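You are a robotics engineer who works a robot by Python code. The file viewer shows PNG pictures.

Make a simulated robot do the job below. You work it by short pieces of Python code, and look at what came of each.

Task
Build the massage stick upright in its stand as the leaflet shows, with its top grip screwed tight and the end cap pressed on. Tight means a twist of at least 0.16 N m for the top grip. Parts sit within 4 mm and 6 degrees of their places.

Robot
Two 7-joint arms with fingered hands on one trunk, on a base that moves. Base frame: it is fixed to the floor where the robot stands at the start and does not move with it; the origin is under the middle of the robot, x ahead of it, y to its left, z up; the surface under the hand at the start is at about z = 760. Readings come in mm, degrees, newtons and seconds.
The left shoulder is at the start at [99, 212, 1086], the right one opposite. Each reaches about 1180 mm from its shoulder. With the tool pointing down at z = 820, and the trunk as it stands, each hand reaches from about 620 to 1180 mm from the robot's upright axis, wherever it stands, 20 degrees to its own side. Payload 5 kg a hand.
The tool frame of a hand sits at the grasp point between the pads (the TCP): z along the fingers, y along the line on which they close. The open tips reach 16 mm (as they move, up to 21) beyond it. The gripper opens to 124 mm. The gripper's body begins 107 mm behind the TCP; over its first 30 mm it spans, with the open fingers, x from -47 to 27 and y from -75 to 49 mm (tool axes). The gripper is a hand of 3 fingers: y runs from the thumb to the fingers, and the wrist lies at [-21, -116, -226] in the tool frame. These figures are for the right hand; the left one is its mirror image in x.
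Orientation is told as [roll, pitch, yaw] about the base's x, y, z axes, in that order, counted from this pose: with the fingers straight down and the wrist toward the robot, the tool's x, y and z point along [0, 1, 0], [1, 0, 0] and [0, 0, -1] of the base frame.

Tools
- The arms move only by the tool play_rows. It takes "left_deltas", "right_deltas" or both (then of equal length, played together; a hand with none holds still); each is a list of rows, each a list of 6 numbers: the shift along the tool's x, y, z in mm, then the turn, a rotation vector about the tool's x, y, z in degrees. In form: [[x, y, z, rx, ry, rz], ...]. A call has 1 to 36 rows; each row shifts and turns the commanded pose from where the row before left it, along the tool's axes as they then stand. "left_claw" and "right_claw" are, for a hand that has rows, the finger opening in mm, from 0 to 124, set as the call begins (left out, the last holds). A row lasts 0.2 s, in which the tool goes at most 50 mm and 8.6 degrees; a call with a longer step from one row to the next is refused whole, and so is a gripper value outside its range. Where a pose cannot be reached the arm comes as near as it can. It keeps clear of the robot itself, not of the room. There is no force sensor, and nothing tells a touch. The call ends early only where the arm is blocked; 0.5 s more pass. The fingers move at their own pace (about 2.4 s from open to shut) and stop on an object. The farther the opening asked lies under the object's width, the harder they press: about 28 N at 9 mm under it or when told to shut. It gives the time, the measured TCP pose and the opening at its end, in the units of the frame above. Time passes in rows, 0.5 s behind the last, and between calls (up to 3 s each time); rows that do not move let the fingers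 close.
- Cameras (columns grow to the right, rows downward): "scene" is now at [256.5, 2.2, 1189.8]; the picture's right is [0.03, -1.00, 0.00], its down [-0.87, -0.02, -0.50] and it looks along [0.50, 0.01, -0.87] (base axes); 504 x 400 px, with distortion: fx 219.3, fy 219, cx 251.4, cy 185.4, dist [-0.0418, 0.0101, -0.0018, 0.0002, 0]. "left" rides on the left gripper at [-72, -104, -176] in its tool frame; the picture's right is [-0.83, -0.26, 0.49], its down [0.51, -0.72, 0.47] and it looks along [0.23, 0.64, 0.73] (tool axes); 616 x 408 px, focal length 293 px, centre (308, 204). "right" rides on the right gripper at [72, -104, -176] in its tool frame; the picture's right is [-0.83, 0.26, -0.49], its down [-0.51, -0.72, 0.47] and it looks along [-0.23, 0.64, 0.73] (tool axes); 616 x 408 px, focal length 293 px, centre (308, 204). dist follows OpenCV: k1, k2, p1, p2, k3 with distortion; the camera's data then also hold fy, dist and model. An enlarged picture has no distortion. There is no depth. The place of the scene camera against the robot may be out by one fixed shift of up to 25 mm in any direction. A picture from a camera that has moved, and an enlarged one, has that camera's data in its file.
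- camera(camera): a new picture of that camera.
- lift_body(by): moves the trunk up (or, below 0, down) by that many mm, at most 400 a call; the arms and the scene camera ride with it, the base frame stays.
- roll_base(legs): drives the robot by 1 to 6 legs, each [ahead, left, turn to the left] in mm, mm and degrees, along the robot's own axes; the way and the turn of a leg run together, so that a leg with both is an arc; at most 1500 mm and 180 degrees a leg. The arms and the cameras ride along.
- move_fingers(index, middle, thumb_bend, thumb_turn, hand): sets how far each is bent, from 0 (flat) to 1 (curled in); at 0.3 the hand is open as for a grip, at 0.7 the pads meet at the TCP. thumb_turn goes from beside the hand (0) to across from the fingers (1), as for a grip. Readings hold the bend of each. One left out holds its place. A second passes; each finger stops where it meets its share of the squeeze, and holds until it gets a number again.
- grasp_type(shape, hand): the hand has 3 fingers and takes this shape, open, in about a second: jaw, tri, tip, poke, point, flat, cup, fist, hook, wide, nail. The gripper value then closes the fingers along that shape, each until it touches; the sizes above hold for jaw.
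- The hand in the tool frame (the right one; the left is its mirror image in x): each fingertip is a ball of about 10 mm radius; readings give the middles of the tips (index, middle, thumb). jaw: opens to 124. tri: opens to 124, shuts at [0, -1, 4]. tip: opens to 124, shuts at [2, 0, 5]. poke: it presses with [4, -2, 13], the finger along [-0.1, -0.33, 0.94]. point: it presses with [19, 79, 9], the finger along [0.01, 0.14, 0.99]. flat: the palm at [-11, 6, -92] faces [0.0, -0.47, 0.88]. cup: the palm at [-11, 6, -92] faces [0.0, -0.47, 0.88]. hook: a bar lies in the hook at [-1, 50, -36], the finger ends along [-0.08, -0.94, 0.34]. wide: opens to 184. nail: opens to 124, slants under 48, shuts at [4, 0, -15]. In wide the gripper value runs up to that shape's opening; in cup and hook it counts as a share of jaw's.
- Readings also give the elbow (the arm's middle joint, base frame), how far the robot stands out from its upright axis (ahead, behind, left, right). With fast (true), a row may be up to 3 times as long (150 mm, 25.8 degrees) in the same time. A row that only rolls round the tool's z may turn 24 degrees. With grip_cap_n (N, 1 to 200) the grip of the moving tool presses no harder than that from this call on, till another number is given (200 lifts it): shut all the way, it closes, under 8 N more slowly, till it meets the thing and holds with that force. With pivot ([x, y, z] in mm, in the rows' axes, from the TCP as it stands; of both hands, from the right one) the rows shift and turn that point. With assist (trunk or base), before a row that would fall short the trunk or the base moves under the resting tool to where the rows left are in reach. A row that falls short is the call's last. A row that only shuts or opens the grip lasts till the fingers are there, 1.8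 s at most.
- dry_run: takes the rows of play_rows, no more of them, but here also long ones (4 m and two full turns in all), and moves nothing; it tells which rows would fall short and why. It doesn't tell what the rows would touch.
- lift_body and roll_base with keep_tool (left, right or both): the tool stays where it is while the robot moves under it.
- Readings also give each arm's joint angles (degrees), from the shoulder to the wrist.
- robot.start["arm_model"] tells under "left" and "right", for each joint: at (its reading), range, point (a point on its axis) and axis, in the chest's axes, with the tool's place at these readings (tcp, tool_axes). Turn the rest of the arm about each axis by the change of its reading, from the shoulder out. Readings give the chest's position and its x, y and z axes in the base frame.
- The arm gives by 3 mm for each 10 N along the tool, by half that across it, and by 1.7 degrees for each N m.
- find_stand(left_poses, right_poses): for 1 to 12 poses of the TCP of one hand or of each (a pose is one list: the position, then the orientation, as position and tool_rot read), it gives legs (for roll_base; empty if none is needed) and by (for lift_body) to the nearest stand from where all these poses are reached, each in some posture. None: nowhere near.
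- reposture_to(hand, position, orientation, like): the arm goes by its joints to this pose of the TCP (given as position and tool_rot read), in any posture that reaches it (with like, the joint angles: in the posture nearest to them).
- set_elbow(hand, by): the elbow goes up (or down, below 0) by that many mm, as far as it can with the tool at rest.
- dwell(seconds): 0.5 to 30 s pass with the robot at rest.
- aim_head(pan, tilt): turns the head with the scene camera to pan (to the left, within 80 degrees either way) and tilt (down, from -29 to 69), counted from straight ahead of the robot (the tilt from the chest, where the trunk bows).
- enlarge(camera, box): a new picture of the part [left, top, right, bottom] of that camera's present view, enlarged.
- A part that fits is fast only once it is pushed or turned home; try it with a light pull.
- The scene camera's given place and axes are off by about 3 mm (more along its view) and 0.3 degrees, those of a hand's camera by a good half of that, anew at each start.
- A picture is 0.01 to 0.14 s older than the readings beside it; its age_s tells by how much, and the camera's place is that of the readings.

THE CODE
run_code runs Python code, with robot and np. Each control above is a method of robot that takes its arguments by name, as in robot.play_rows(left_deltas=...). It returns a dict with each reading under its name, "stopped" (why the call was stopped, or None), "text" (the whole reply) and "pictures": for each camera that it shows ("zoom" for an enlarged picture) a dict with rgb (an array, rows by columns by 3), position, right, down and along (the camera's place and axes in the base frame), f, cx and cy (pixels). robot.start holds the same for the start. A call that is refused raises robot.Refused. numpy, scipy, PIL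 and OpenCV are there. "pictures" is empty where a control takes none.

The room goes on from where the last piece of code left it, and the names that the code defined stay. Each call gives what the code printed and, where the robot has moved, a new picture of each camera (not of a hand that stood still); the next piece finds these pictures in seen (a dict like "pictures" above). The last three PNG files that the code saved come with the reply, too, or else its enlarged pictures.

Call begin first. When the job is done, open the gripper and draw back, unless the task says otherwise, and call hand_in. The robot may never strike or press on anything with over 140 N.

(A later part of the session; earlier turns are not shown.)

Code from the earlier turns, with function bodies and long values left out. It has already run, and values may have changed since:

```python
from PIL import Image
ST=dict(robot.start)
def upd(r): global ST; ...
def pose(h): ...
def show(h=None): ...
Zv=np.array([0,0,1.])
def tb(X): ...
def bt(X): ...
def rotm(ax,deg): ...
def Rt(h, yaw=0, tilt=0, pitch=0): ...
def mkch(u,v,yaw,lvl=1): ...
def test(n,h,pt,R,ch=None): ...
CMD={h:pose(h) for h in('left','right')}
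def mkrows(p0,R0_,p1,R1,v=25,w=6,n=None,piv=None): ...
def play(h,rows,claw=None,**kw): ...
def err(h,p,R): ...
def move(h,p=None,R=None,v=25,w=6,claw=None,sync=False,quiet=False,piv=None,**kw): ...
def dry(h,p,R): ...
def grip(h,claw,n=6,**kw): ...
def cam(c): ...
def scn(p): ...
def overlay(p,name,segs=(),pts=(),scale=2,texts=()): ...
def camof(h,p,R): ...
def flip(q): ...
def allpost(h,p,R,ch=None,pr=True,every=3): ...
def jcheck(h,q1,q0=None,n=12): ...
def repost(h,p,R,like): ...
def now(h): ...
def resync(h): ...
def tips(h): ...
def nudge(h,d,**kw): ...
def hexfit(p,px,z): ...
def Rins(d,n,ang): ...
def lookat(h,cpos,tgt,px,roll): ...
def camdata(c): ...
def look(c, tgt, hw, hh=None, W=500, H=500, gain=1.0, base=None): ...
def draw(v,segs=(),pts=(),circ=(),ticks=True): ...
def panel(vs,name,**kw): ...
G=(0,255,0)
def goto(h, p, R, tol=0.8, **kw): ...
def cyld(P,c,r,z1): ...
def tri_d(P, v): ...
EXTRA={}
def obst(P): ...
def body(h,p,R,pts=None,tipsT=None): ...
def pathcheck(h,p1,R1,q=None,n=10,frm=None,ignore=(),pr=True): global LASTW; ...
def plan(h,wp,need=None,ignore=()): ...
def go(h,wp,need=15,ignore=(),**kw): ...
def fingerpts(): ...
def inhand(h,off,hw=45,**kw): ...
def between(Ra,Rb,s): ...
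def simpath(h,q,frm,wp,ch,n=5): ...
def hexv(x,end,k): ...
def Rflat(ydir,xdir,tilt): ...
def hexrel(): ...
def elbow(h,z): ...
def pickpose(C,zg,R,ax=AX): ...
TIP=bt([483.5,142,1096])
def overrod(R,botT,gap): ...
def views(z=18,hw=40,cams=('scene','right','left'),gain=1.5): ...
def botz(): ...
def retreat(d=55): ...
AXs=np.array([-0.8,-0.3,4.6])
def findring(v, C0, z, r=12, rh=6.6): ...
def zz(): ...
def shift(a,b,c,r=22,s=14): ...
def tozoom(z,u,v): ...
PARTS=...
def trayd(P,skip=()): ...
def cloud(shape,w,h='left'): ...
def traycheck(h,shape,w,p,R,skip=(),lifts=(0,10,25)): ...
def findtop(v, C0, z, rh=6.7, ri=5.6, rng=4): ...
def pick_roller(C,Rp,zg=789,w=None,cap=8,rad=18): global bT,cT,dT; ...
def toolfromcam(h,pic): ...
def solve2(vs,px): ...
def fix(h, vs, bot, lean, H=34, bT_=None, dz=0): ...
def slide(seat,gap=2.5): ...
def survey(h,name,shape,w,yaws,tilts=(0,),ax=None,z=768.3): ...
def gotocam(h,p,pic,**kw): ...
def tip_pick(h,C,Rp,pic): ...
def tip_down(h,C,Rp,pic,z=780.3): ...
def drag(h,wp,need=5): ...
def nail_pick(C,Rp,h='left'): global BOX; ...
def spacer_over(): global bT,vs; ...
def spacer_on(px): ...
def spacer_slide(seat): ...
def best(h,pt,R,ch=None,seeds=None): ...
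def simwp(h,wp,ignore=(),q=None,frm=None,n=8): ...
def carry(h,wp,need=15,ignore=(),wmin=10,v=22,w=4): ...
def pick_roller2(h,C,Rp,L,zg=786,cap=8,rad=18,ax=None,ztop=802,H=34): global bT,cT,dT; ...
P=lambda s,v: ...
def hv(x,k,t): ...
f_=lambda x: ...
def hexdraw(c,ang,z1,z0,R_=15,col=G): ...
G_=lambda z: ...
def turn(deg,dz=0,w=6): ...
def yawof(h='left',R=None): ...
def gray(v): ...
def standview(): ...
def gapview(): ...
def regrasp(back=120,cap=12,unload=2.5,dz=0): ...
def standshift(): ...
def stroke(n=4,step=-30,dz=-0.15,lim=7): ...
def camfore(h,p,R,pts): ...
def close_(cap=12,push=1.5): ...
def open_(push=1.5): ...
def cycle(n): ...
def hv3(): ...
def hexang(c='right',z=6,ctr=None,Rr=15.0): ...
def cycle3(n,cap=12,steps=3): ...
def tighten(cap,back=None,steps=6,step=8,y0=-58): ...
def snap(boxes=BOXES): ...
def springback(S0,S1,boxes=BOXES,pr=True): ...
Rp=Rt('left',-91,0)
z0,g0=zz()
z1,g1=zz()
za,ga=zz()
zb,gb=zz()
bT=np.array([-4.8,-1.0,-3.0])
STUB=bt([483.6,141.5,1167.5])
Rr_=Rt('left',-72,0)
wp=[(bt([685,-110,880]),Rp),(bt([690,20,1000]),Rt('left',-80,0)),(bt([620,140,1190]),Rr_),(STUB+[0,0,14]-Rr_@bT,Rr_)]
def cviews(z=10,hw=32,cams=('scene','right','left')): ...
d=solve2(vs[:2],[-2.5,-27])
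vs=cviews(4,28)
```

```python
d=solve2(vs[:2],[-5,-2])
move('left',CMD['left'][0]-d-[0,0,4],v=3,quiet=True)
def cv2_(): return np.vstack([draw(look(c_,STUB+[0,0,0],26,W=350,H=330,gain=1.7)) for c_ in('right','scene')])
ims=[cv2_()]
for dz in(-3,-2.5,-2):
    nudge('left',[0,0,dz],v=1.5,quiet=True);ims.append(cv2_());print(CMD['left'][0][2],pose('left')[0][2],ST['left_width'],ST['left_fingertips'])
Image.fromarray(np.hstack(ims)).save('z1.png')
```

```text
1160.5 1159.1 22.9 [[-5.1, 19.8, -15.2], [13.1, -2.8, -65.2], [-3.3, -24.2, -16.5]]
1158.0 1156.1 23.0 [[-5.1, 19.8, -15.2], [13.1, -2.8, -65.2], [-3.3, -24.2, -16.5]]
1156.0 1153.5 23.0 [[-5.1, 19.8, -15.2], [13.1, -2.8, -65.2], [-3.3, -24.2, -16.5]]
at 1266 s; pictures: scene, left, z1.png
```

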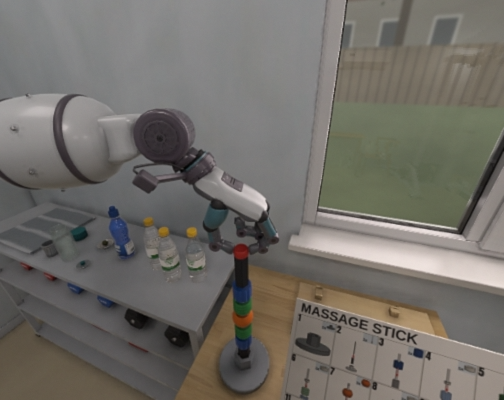

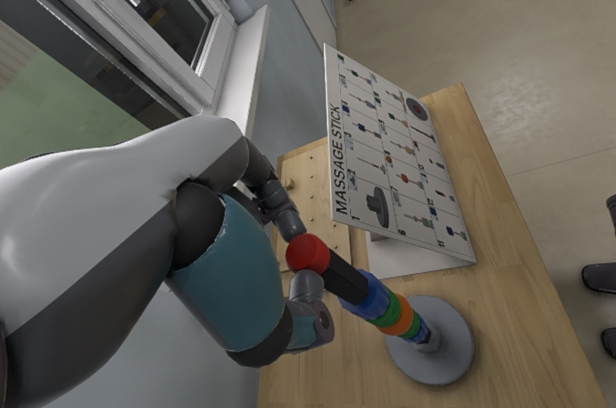

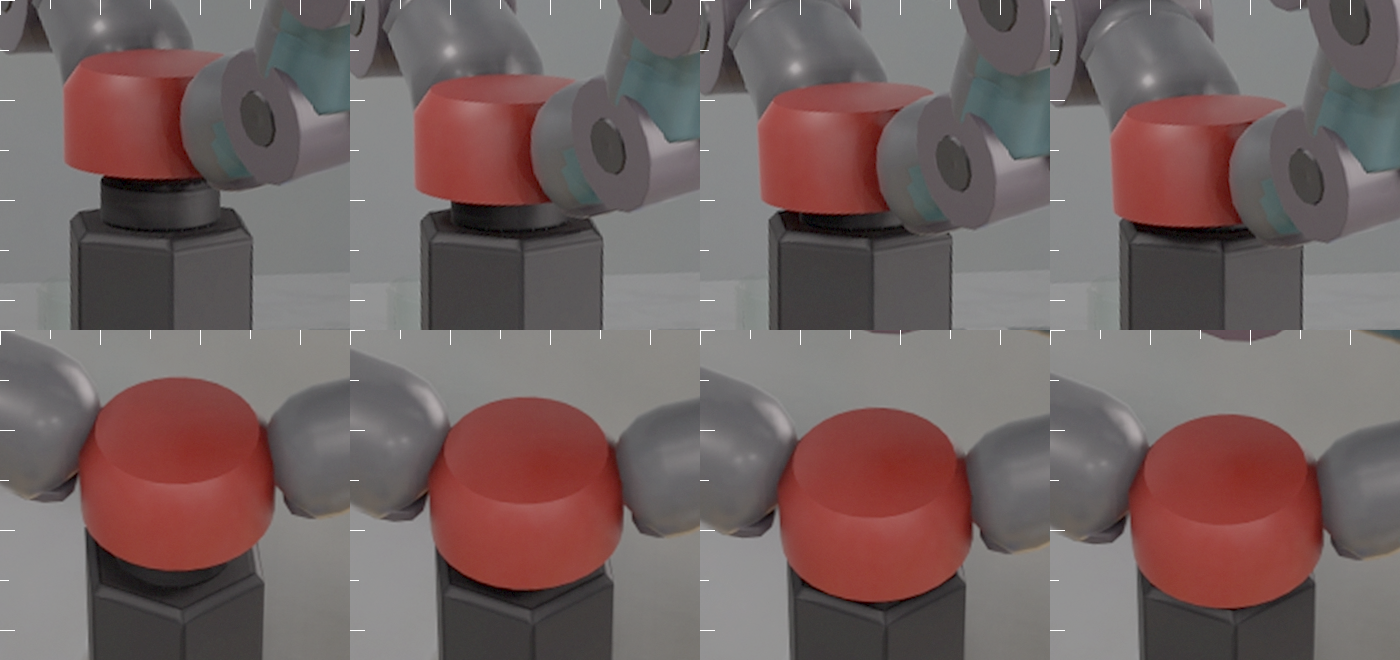

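```python
nudge('left',[0,0,-1.5],v=1.5,quiet=True);ims=[cv2_()]
grip('left',44,n=4);ims.append(cv2_())
nudge('left',[0,0,40],v=8,quiet=True);ims.append(cv2_())
Image.fromarray(np.hstack(ims)).save('z1.png')
CAP0=look('right',STUB+[0,0,0],22,W=900,H=700,gain=1.9);Image.fromarray(draw(CAP0)).save('z2.png')
```

```text
left width 43.7 [0.66, 0.93, 0.47, 1.0] [[-3.5, 31.4, -15.8], [12.9, -5.3, -56.9], [-2.0, -33.3, -16.2]]
at 1270 s; pictures: scene, left, z1.png, z2.png
```

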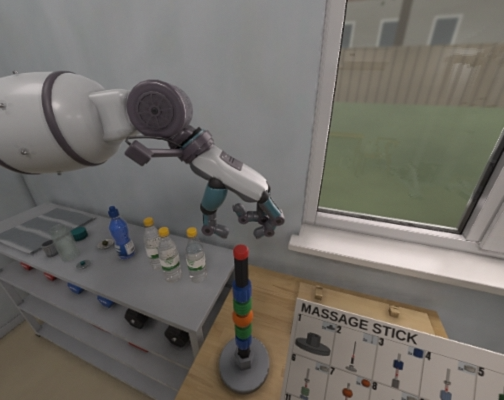

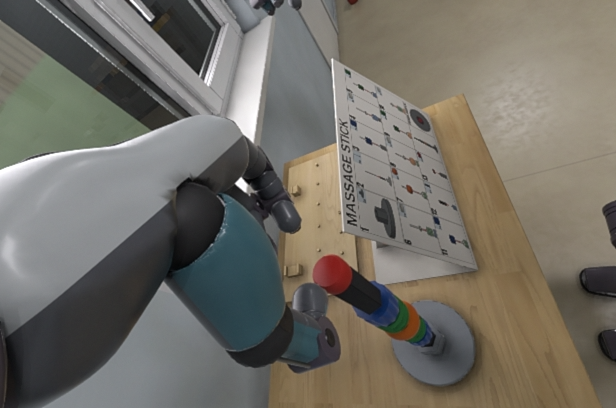

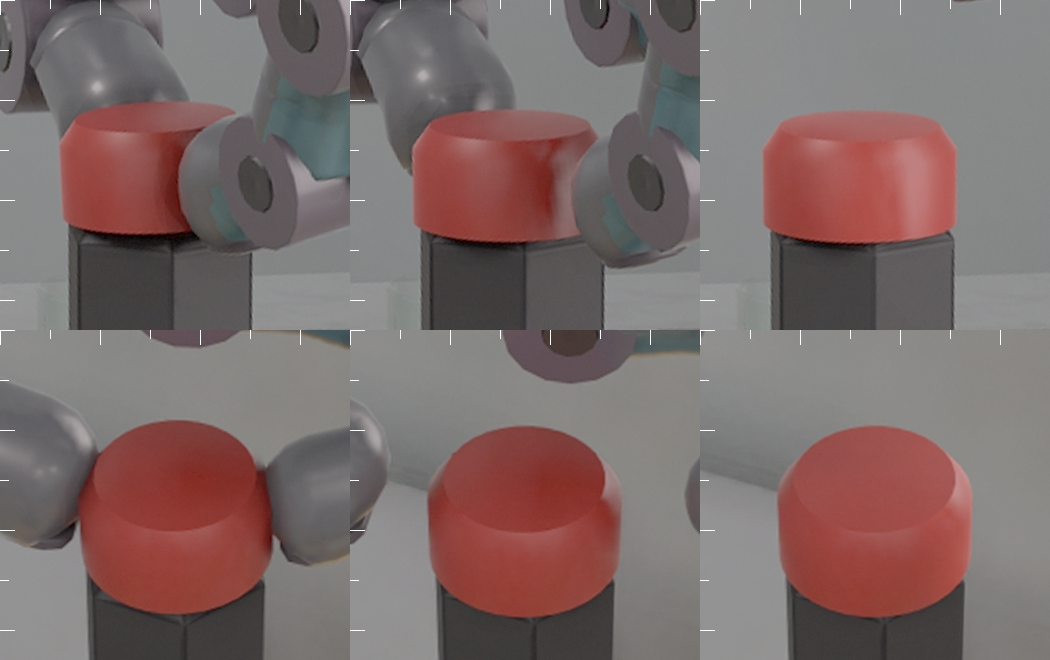

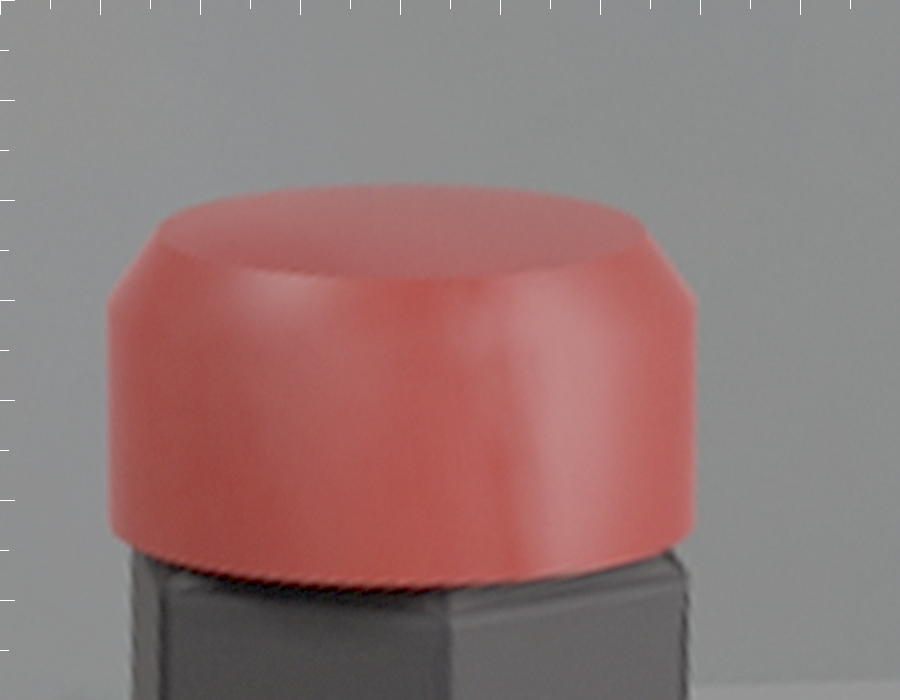

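```python
EXTRA['rod']=((483,142),15,1177)
nudge('left',[0,0,25],v=10,quiet=True)
upd(robot.grasp_type(shape='poke',hand='left'));resync('left');print(ST['left_fingertips'],ST['left_bend'])
PK=np.array([-4,-2,13.]);fd=np.array([0.1,-0.33,0.94]);fd/=np.linalg.norm(fd)
R1=Rt('left',-80,0);a=np.cross(R1@fd,-Zv);RP=rotm(a,np.degrees(np.arcsin(np.linalg.norm(a))))@R1;print(RP@fd)
CT=bt([483.0,141.5,1175.5])
wp=[(CT+[0,0,35]-RP@PK,RP),(CT+[0,0,14]-RP@PK,RP)]
print(simwp('left',wp,[('rod','tip')]))
carry('left',wp,need=10,ignore=[('rod','tip')],wmin=-99,v=10)
vs=[look(cn,CT+[0,0,12],40,gain=1.7) for cn in('scene','right','left')];panel(vs,'z1.png',segs=[(CT-[0,0,50],CT+[0,0,80],G)]);print(tips('left')-tb(CT))
```

```text
[[-2.9, 7.3, 6.3], [13.1, -3.7, -50.0], [-15.0, 0.9, -47.1]] [0.68, 0.9, 1.0, 0.92]
[-0.  0. -1.]
(True, 50, (107, 'stack', 'tip'), [[146, 84, -108, 128, 135, -52, -34, 1317], [144, 84, -109, 129, 134, -50, -36, 1312]])
0 (120, 'stack', 'tip') q [ 144   84 -106  128  135  -52  -34] elz 1317.2 w 0.0
1 (107, 'stack', 'tip') q [ 142   84 -107  129  134  -51  -35] elz 1312.4 w 0.0
[[-0.8 -0.  22.1]
 [18.1 28.  76.4]
 [-3.6 22.1 71. ]]
at 1275 s; pictures: scene, left, z1.png
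```

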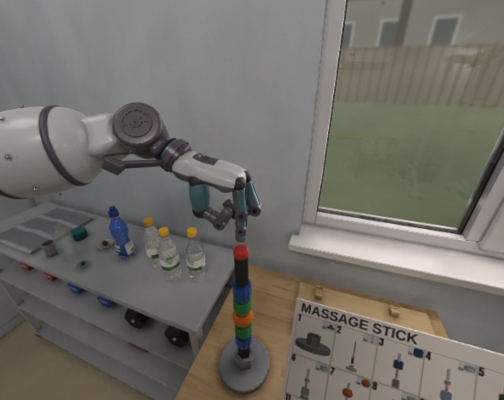

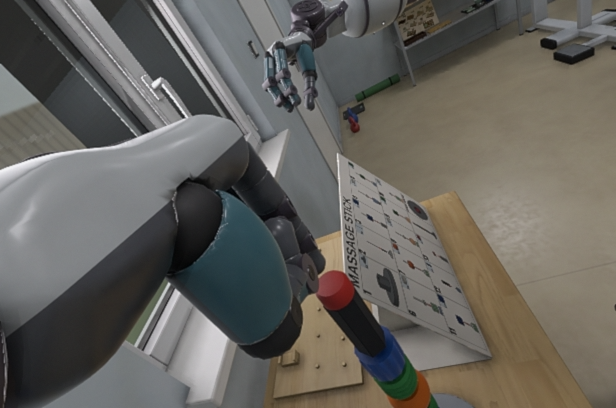

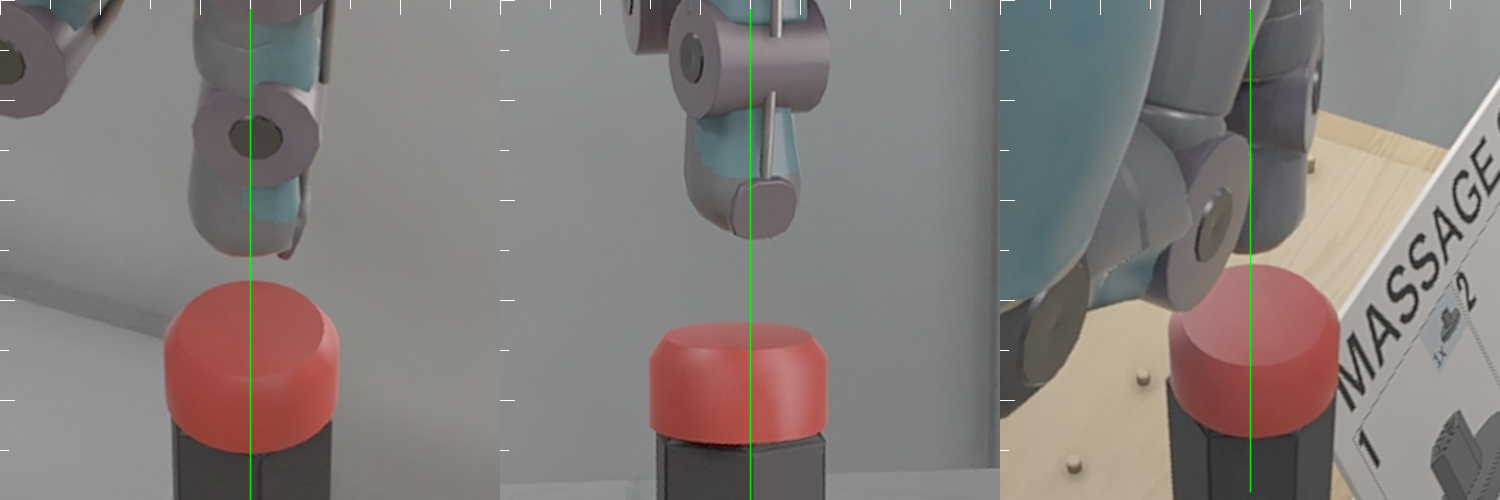

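```python
d=solve2(vs[:2],[28,20]);print(tb(-d))
move('left',CMD['left'][0]-d-[0,0,13],v=5,quiet=True)
def cv3_(): return np.vstack([draw(look(c_,STUB+[0,0,6],28,W=280,H=330,gain=1.7)) for c_ in('right','scene')])
ims=[cv3_()];print(CMD['left'][0][2],pose('left')[0][2])
for dz in(-4,-3,-3,-3):
    nudge('left',[0,0,dz],v=1.5,quiet=True);ims.append(cv3_());print(CMD['left'][0][2].round(1),pose('left')[0][2],tb(pose('left')[0]-CMD['left'][0]),ST['left_fingertips'][0],tips('left')[0]-tb(CT))
Image.fromarray(np.hstack(ims)).save('z1.png')
```

```text
[-2.7  3.7  0. ]
1188.9644291891955 1187.9
1185.0 1185.4 [-0.3 -0.3  0.4] [-4.4, 1.7, 4.1] [-2.4  3.   7. ]
1182.0 1184.1 [-1.5  0.5  2.1] [-4.4, 1.7, 4.1] [-3.6  3.8  5.7]
1179.0 1184.5 [-2.7 -0.6  5.5] [-4.4, 1.7, 2.9] [-4.7  3.1  7.3]
!! short None (array([-1.9, -0.7,  8.6]), array([-0.2, -0.3,  0.1])) ["left joints allow a turn about the tool's z of: [170.0, -50.0]"]
Traceback (most recent call last):
  File "code241", line 7, in <module>
    nudge('left',[0,0,dz],v=1.5,quiet=True);ims.append(cv3_());print(CMD['left'][0][2].round(1),pose('left')[0][2],tb(pose('left')[0]-CMD['left'][0]),ST['left_fingertips'][0],tips('left')[0]-tb(CT))
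    ~~~~~^^^^^^^^^^^^^^^^^^^^^^^^^^^^^^^^^^
  File "code34", line 5, in nudge
    def nudge(h,d,**kw): return move(h,CMD[h][0]+bt(d),**kw)
                                ~~~~^^^^^^^^^^^^^^^^^^^^^^^^
  File "code17", line 31, in move
    CMD[h]=pose(h);print('!! short',r['stopped'],e,[l for l in r['text'].split('\n') if not l.startswith(('left_','right_','chest','head','robot x','stands','trunk','time'))]);raise RuntimeError('move fell short')
                                                                                                                                                                                ^^^^^^^^^^^^^^^^^^^^^^^^^^^^^^^^^^^^^
RuntimeError: move fell short
at 1280 s; pictures: scene, left, 2116_zoom.png, 2119_zoom.png, 2121_zoom.png
```

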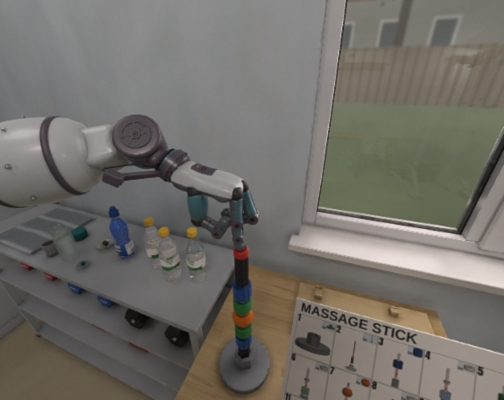

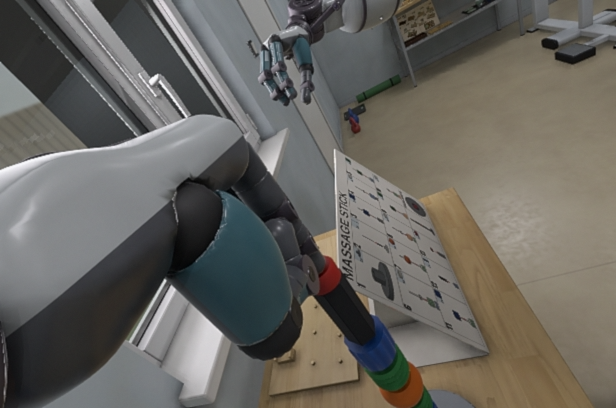

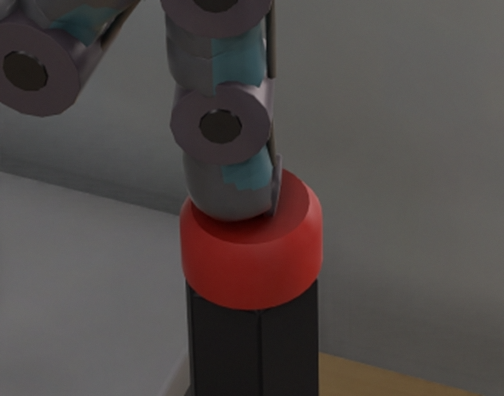

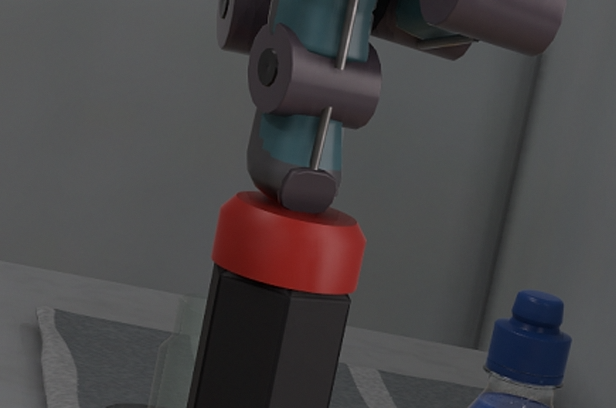

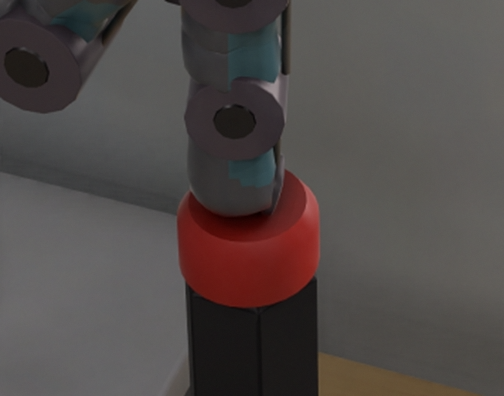

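```python
c1=look('right',STUB+[0,0,0],22,W=900,H=700,gain=1.9)
nudge_=lambda d,v:play('left',mkrows(*CMD['left'],CMD['left'][0]+bt(d),CMD['left'][1],v))
nudge_([0,0,35],4);resync('left')
c2=look('right',STUB+[0,0,0],22,W=900,H=700,gain=1.9)
Image.fromarray(np.hstack([draw(x)[100:,60:760] for x in(CAP0,c1,c2)])).save('z1.png');show('left')
```

```text
left [455.2, 219.2, 1210.5] [-5.8, -19.0, -70.4] w 0.0 q [140.8, 84.9, -105.3, 128.8, 133.7, -51.6, -34.9] el [97.9, 683.0, 1310.6]
t 1281.7 stopped None base [-30.5, 2.0, 0.0] chest [7.4, -0.8, 1293.7] [0.9216, 0.0, -0.388]
at 1282 s; pictures: scene, left
```

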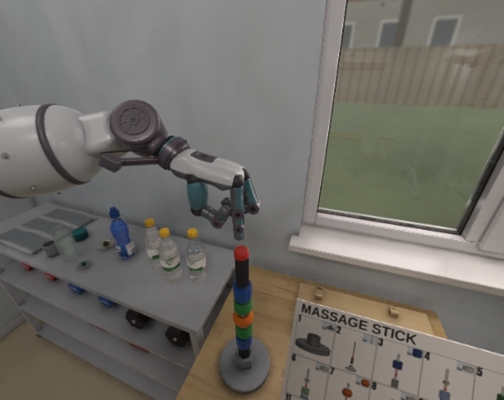

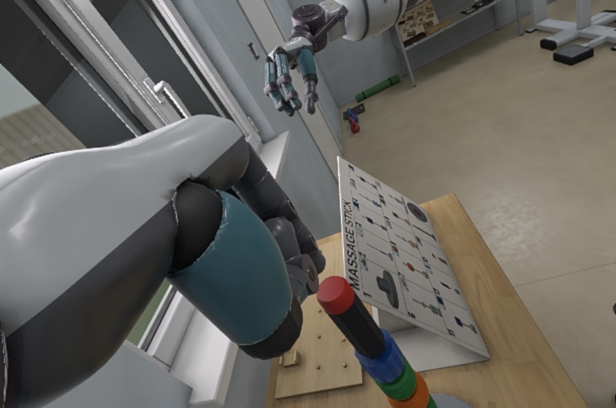

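```python
im=np.hstack([draw(x)[100:,60:760] for x in(CAP0,c1,c2)]);print(im.shape)
Image.fromarray(im).resize((1575,450)).save('z3.png')
```

```text
(600, 2100, 3)
at 1282 s; pictures: z3.png
```

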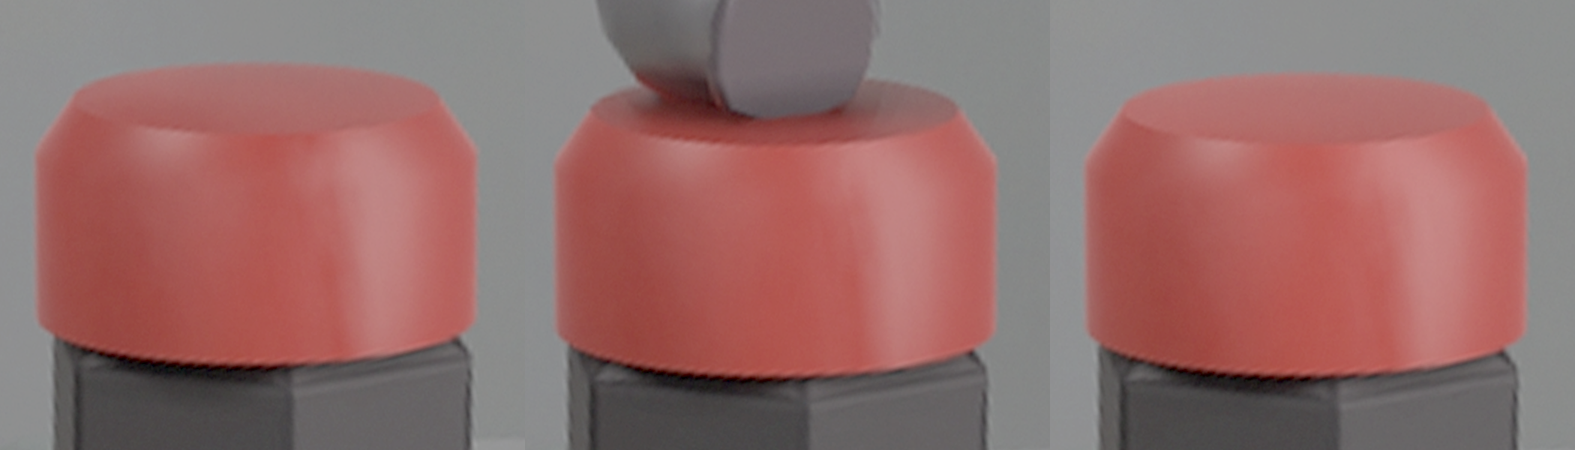

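```python
nudge('left',[0,0,20],v=10,quiet=True)
Rr_=Rt('left',-72,0)
move('left',CT+[0,0,45]-Rr_@AXs,Rr_,v=10,w=4,quiet=True)
upd(robot.grasp_type(shape='tip',hand='left'));grip('left',44,n=4,grip_cap_n=2)
move('left',CT+[0,0,-7]-Rr_@AXs,Rr_,v=7)
vs=[look(cn,CT+[0,0,-5],45,gain=1.7) for cn in('scene','right','left')];panel(vs,'z1.png',segs=[(CT-[0,0,50],CT+[0,0,80],G)]);print(tips('left')-tb(CT))
```

```text
left width 44.1 [0.55, 0.93, 0.56, 1.0] [[-1.0, 31.8, 5.0], [12.8, -4.8, -56.9], [0.6, -32.7, 4.0]]
left tab [ 484.8  141.1 1172.3] err [ 1.  -0.2 -0.8] [-0.5  0.4 -0.1] w 44.1 q [ 142.   78. -105.  134.  109.  -59.   -9.] el [ 250.  642. 1347.]
[[ 10.6 -31.   -8. ]
 [ 13.    8.6  53.5]
 [ -7.7  30.9  -7.4]]
at 1290 s; pictures: scene, left, z1.png
```

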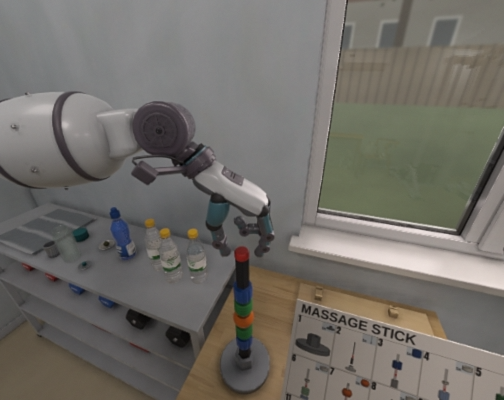

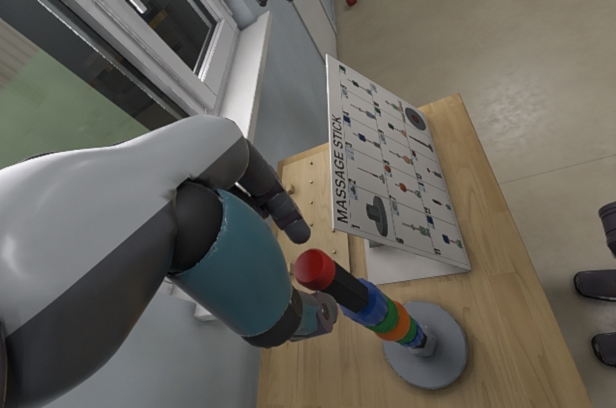

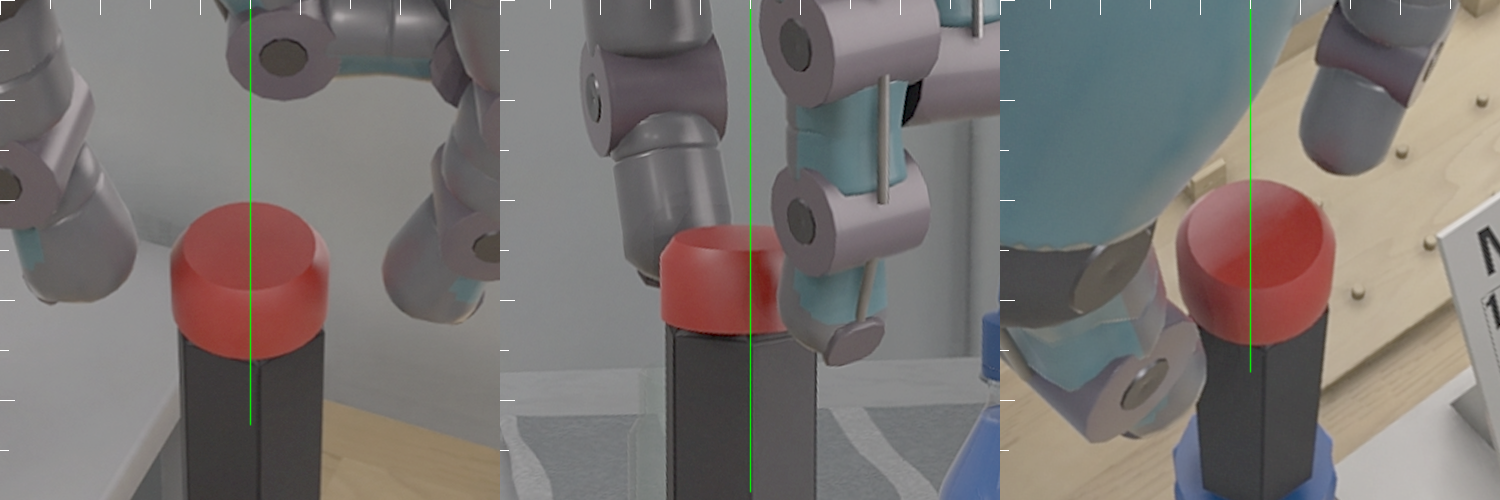

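```python
d=solve2(vs[:2],[7,13]);move('left',CMD['left'][0]-d-[0,0,3],v=3,quiet=True)
grip('left',0,n=6,grip_cap_n=2);grip('left',None,n=2)
ims=[cv3_()]
for dz in(2.5,2.5):
    nudge('left',[0,0,dz],v=1.5,quiet=True);ims.append(cv3_());print(pose('left')[0][2],ST['left_width'],ST['left_fingertips'])
Image.fromarray(np.hstack(ims)).save('z1.png')
```

```text
left width 25.6 [0.62, 0.95, 0.61, 1.0] [[-2.0, 21.3, 5.0], [13.0, -4.9, -60.9], [0.6, -24.1, 4.5]]
left width 25.6 [0.62, 0.95, 0.61, 1.0] [[-2.0, 21.3, 5.0], [13.0, -4.9, -60.9], [0.6, -24.1, 4.5]]
1171.0 25.0 [[-2.0, 21.3, 5.0], [13.0, -4.9, -60.9], [-0.6, -25.0, 3.7]]
1173.8 24.9 [[-2.0, 21.3, 5.0], [13.0, -4.9, -60.9], [0.3, -23.4, 3.7]]
at 1294 s; pictures: scene, left, z1.png
```

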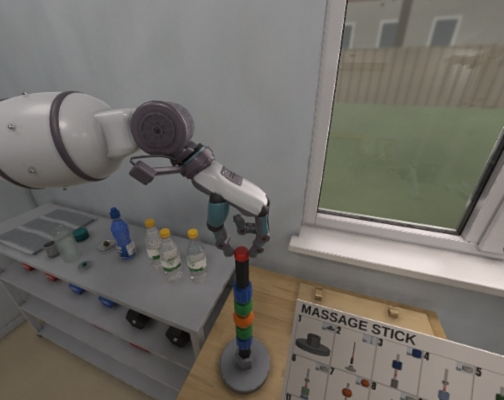

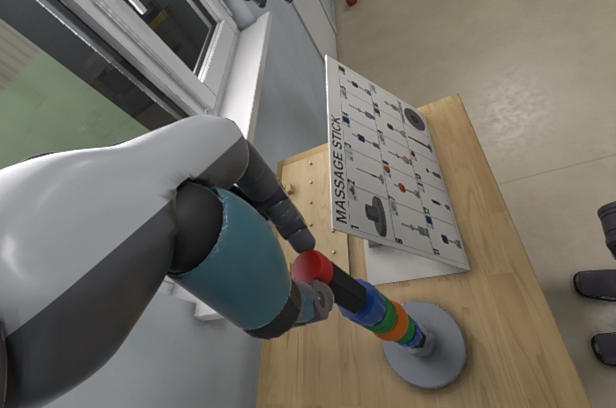

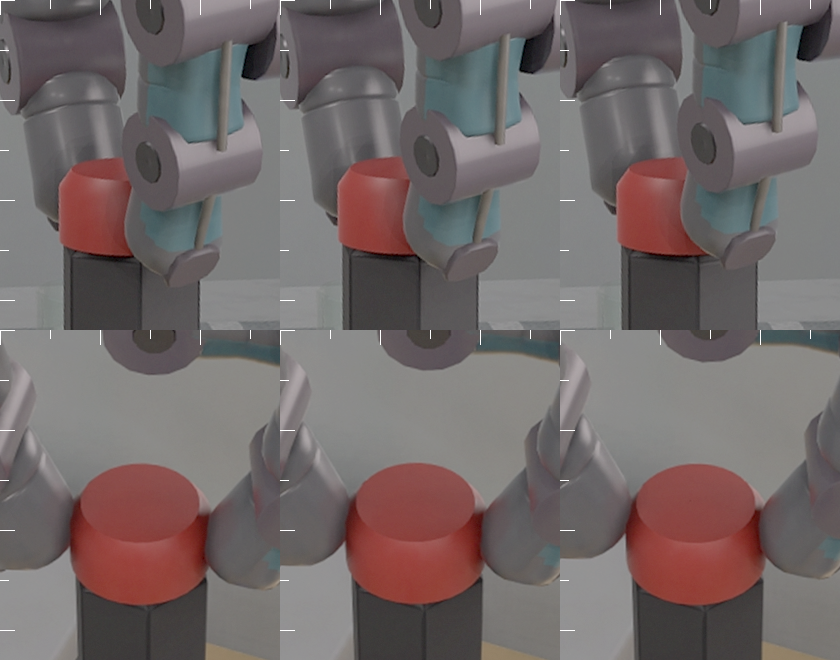

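```python
grip('left',50,n=4)
nudge('left',[0,0,55],v=10,quiet=True)
upd(robot.grasp_type(shape='jaw',hand='left'));resync('left')
wp=[(bt([520,270,1250]),Rt('left',-55,0))]
print(simwp('left',wp));carry('left',wp,need=20,wmin=-99,v=15)
grip('left',100,n=4,grip_cap_n=200)
resync('right');grip('right',100,n=8)
upd(robot.dwell(seconds=3))
print('hex angle',hexang(),'stand shift',standshift())
M=bt([483,142,975])
vs=[look(c_,M,110,W=450,H=950,gain=1.6) for c_ in('scene','right','left')]
panel(vs,'z1.png',segs=[(bt([483,142,760]),bt([483,142,1220]),G)])
vs=[look('right',TIP+[0,0,-14],26,W=600,H=500,gain=2.0),look('scene',bt([483,142,790]),95,W=500,H=500,gain=1.5)]
Image.fromarray(np.hstack([draw(vs[0]),draw(vs[1],circ=[(bt([483,142,778]),68,G)])])).save('z2.png')
```

```text
left width 47.6 [0.53, 0.93, 0.54, 1.0] [[0.7, 35.1, 5.4], [12.9, -4.3, -57.2], [0.9, -35.3, 4.0]]
(True, 65, (50, 'rod', 'tip'), [[147, 88, -100, 126, 110, -73, -5, 1319]])
0 (50, 'rod', 'tip') q [144  88 -95 126 110 -74  -4] elz 1309.9 w 123.6
left width 98.4 [0.38, 0.38, 0.39, 0.98] [[-8.1, 59.0, 4.5], [15.9, 59.3, 5.3], [-0.2, -59.2, 2.8]]
right width 100.6 [0.38, 0.38, 0.37, 0.99] [[8.0, 58.8, 5.1], [-15.6, 59.8, 5.2], [0.6, -61.0, 4.2]]
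hex angle (np.float64(28.9), np.float64(-2.0)) stand shift [[-1.3  0.7]
 [-1.   1.3]]
at 1309 s; pictures: scene, right, left, z1.png, z2.png
```

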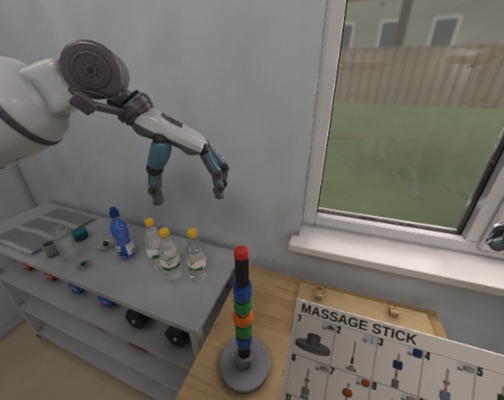

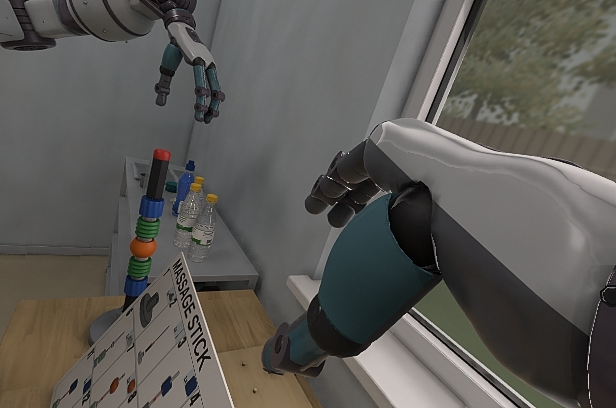

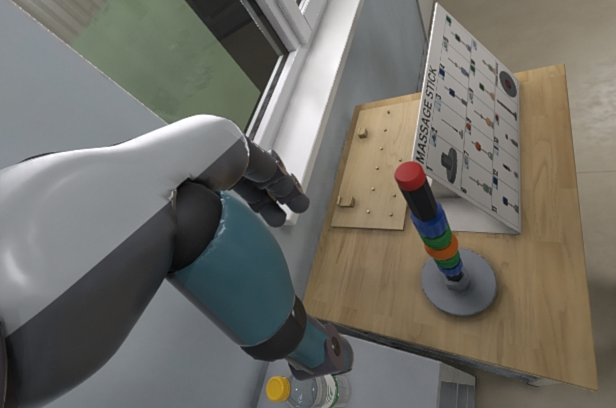

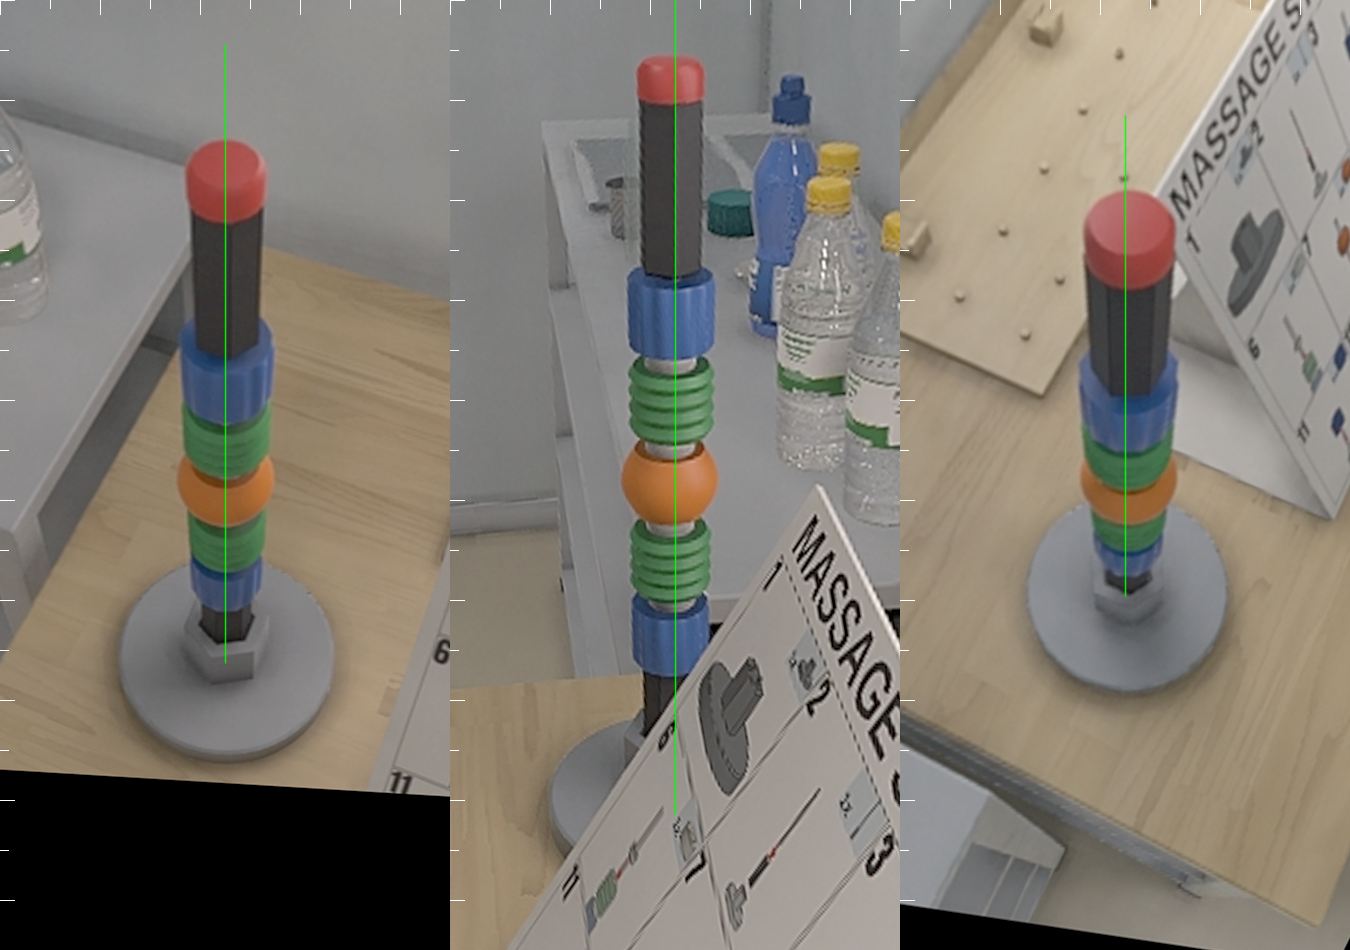

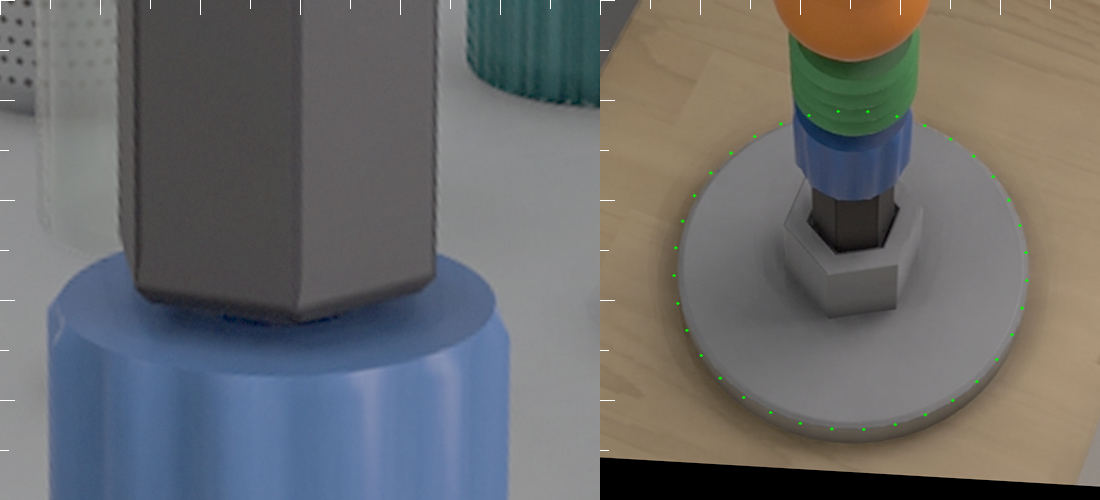

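```python
carry('left',[(bt([540,350,1280]),Rt('left',-50,0))],need=20,wmin=-99,v=15)
upd(robot.aim_head(pan=15,tilt=35));upd(robot.dwell(seconds=2))
v=look('scene',bt([560,60,900]),620,W=1200,H=800,gain=1.3)
P=[(bt([528,32,1025]),G),(bt([528,-389,1025]),G),(bt([372,32,760]),G),(bt([372,-389,760]),G),(bt([670,392,1015]),G),(bt([627,472,1015]),G),(bt([804,36,768]),G),(bt([483,142,1175]),G)]
Image.fromarray(draw(v,pts=P,circ=[(bt([483,142,778]),68,G)])).save('z1.png');show();now('left');now('right')
```

```text
0 (107, 'rod', 'tip') q [144  91 -91 118 111 -80  -9] elz 1300.8 w 98.9
left [478.8, 427.3, 1280.4] [0.2, 0.4, -41.1] w 98.9 q [144.0, 90.6, -90.8, 118.2, 111.0, -80.3, -9.1] el [52.7, 690.0, 1300.8]
right [566.8, -218.5, 1200.6] [19.1, -36.5, 61.0] w 100.6 q [84.4, 75.9, -55.6, 112.4, -31.9, 48.2, 131.8] el [163.6, -669.4, 1234.1]
t 1313.8 stopped None base [-30.5, 2.0, 0.0] chest [9.6, 0.0, 1293.4] [0.9209, 0.0, -0.3898]
clear [(181, 'rod', 'tip'), (238, 'stack', 'tip'), (250, 'bottles', 'tip')] elz 1300.8
clear [(124, 'leaf', 'tip'), (209, 'fin', 'tip'), (290, 'wall', 'tip')] elz 1234.1
at 1314 s; pictures: scene, left, z1.png
```

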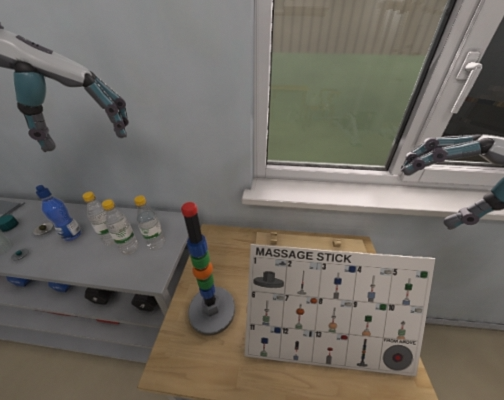

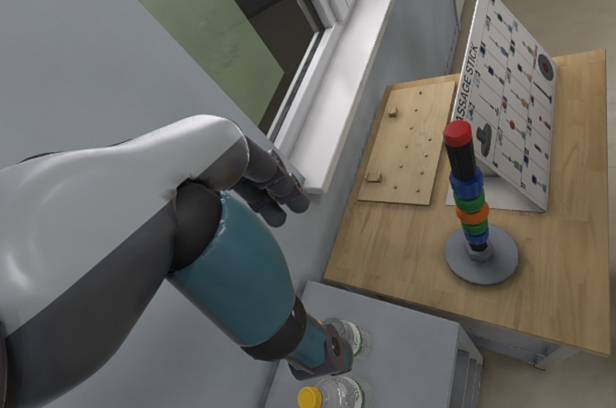

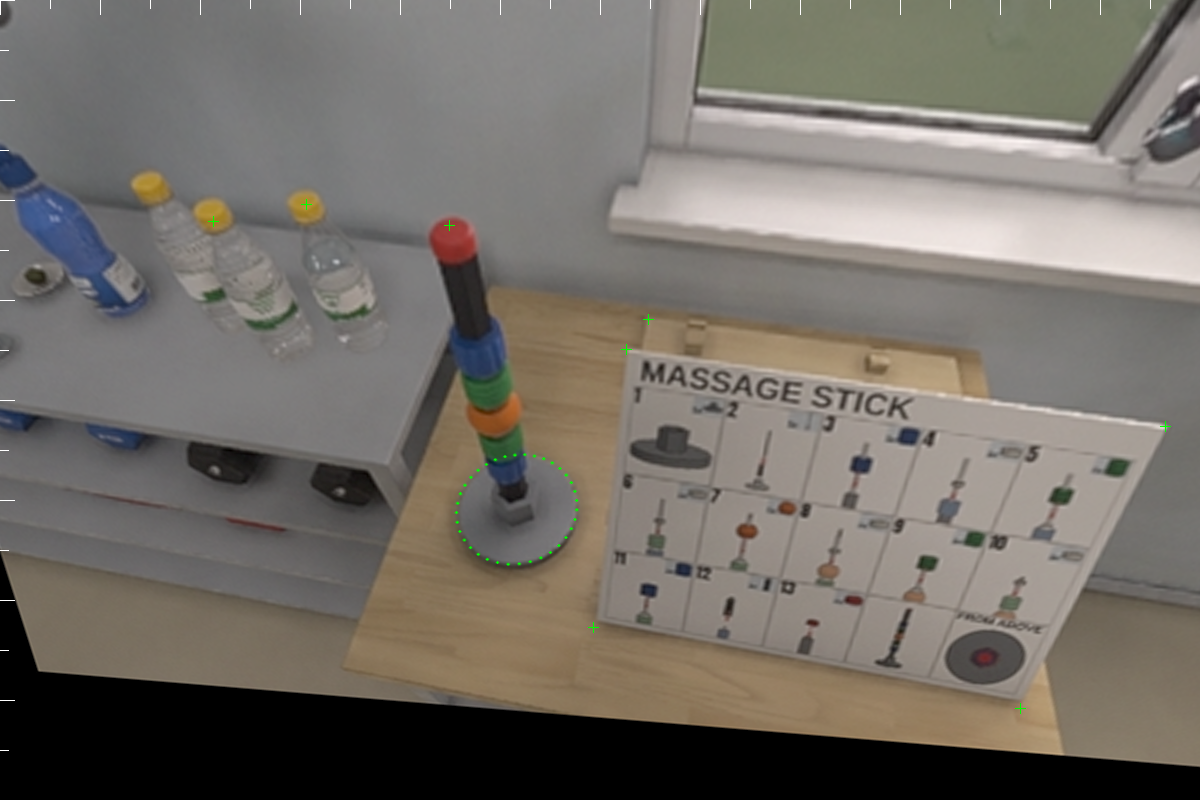

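Request:
hand_in()

```text
Handed in.
```

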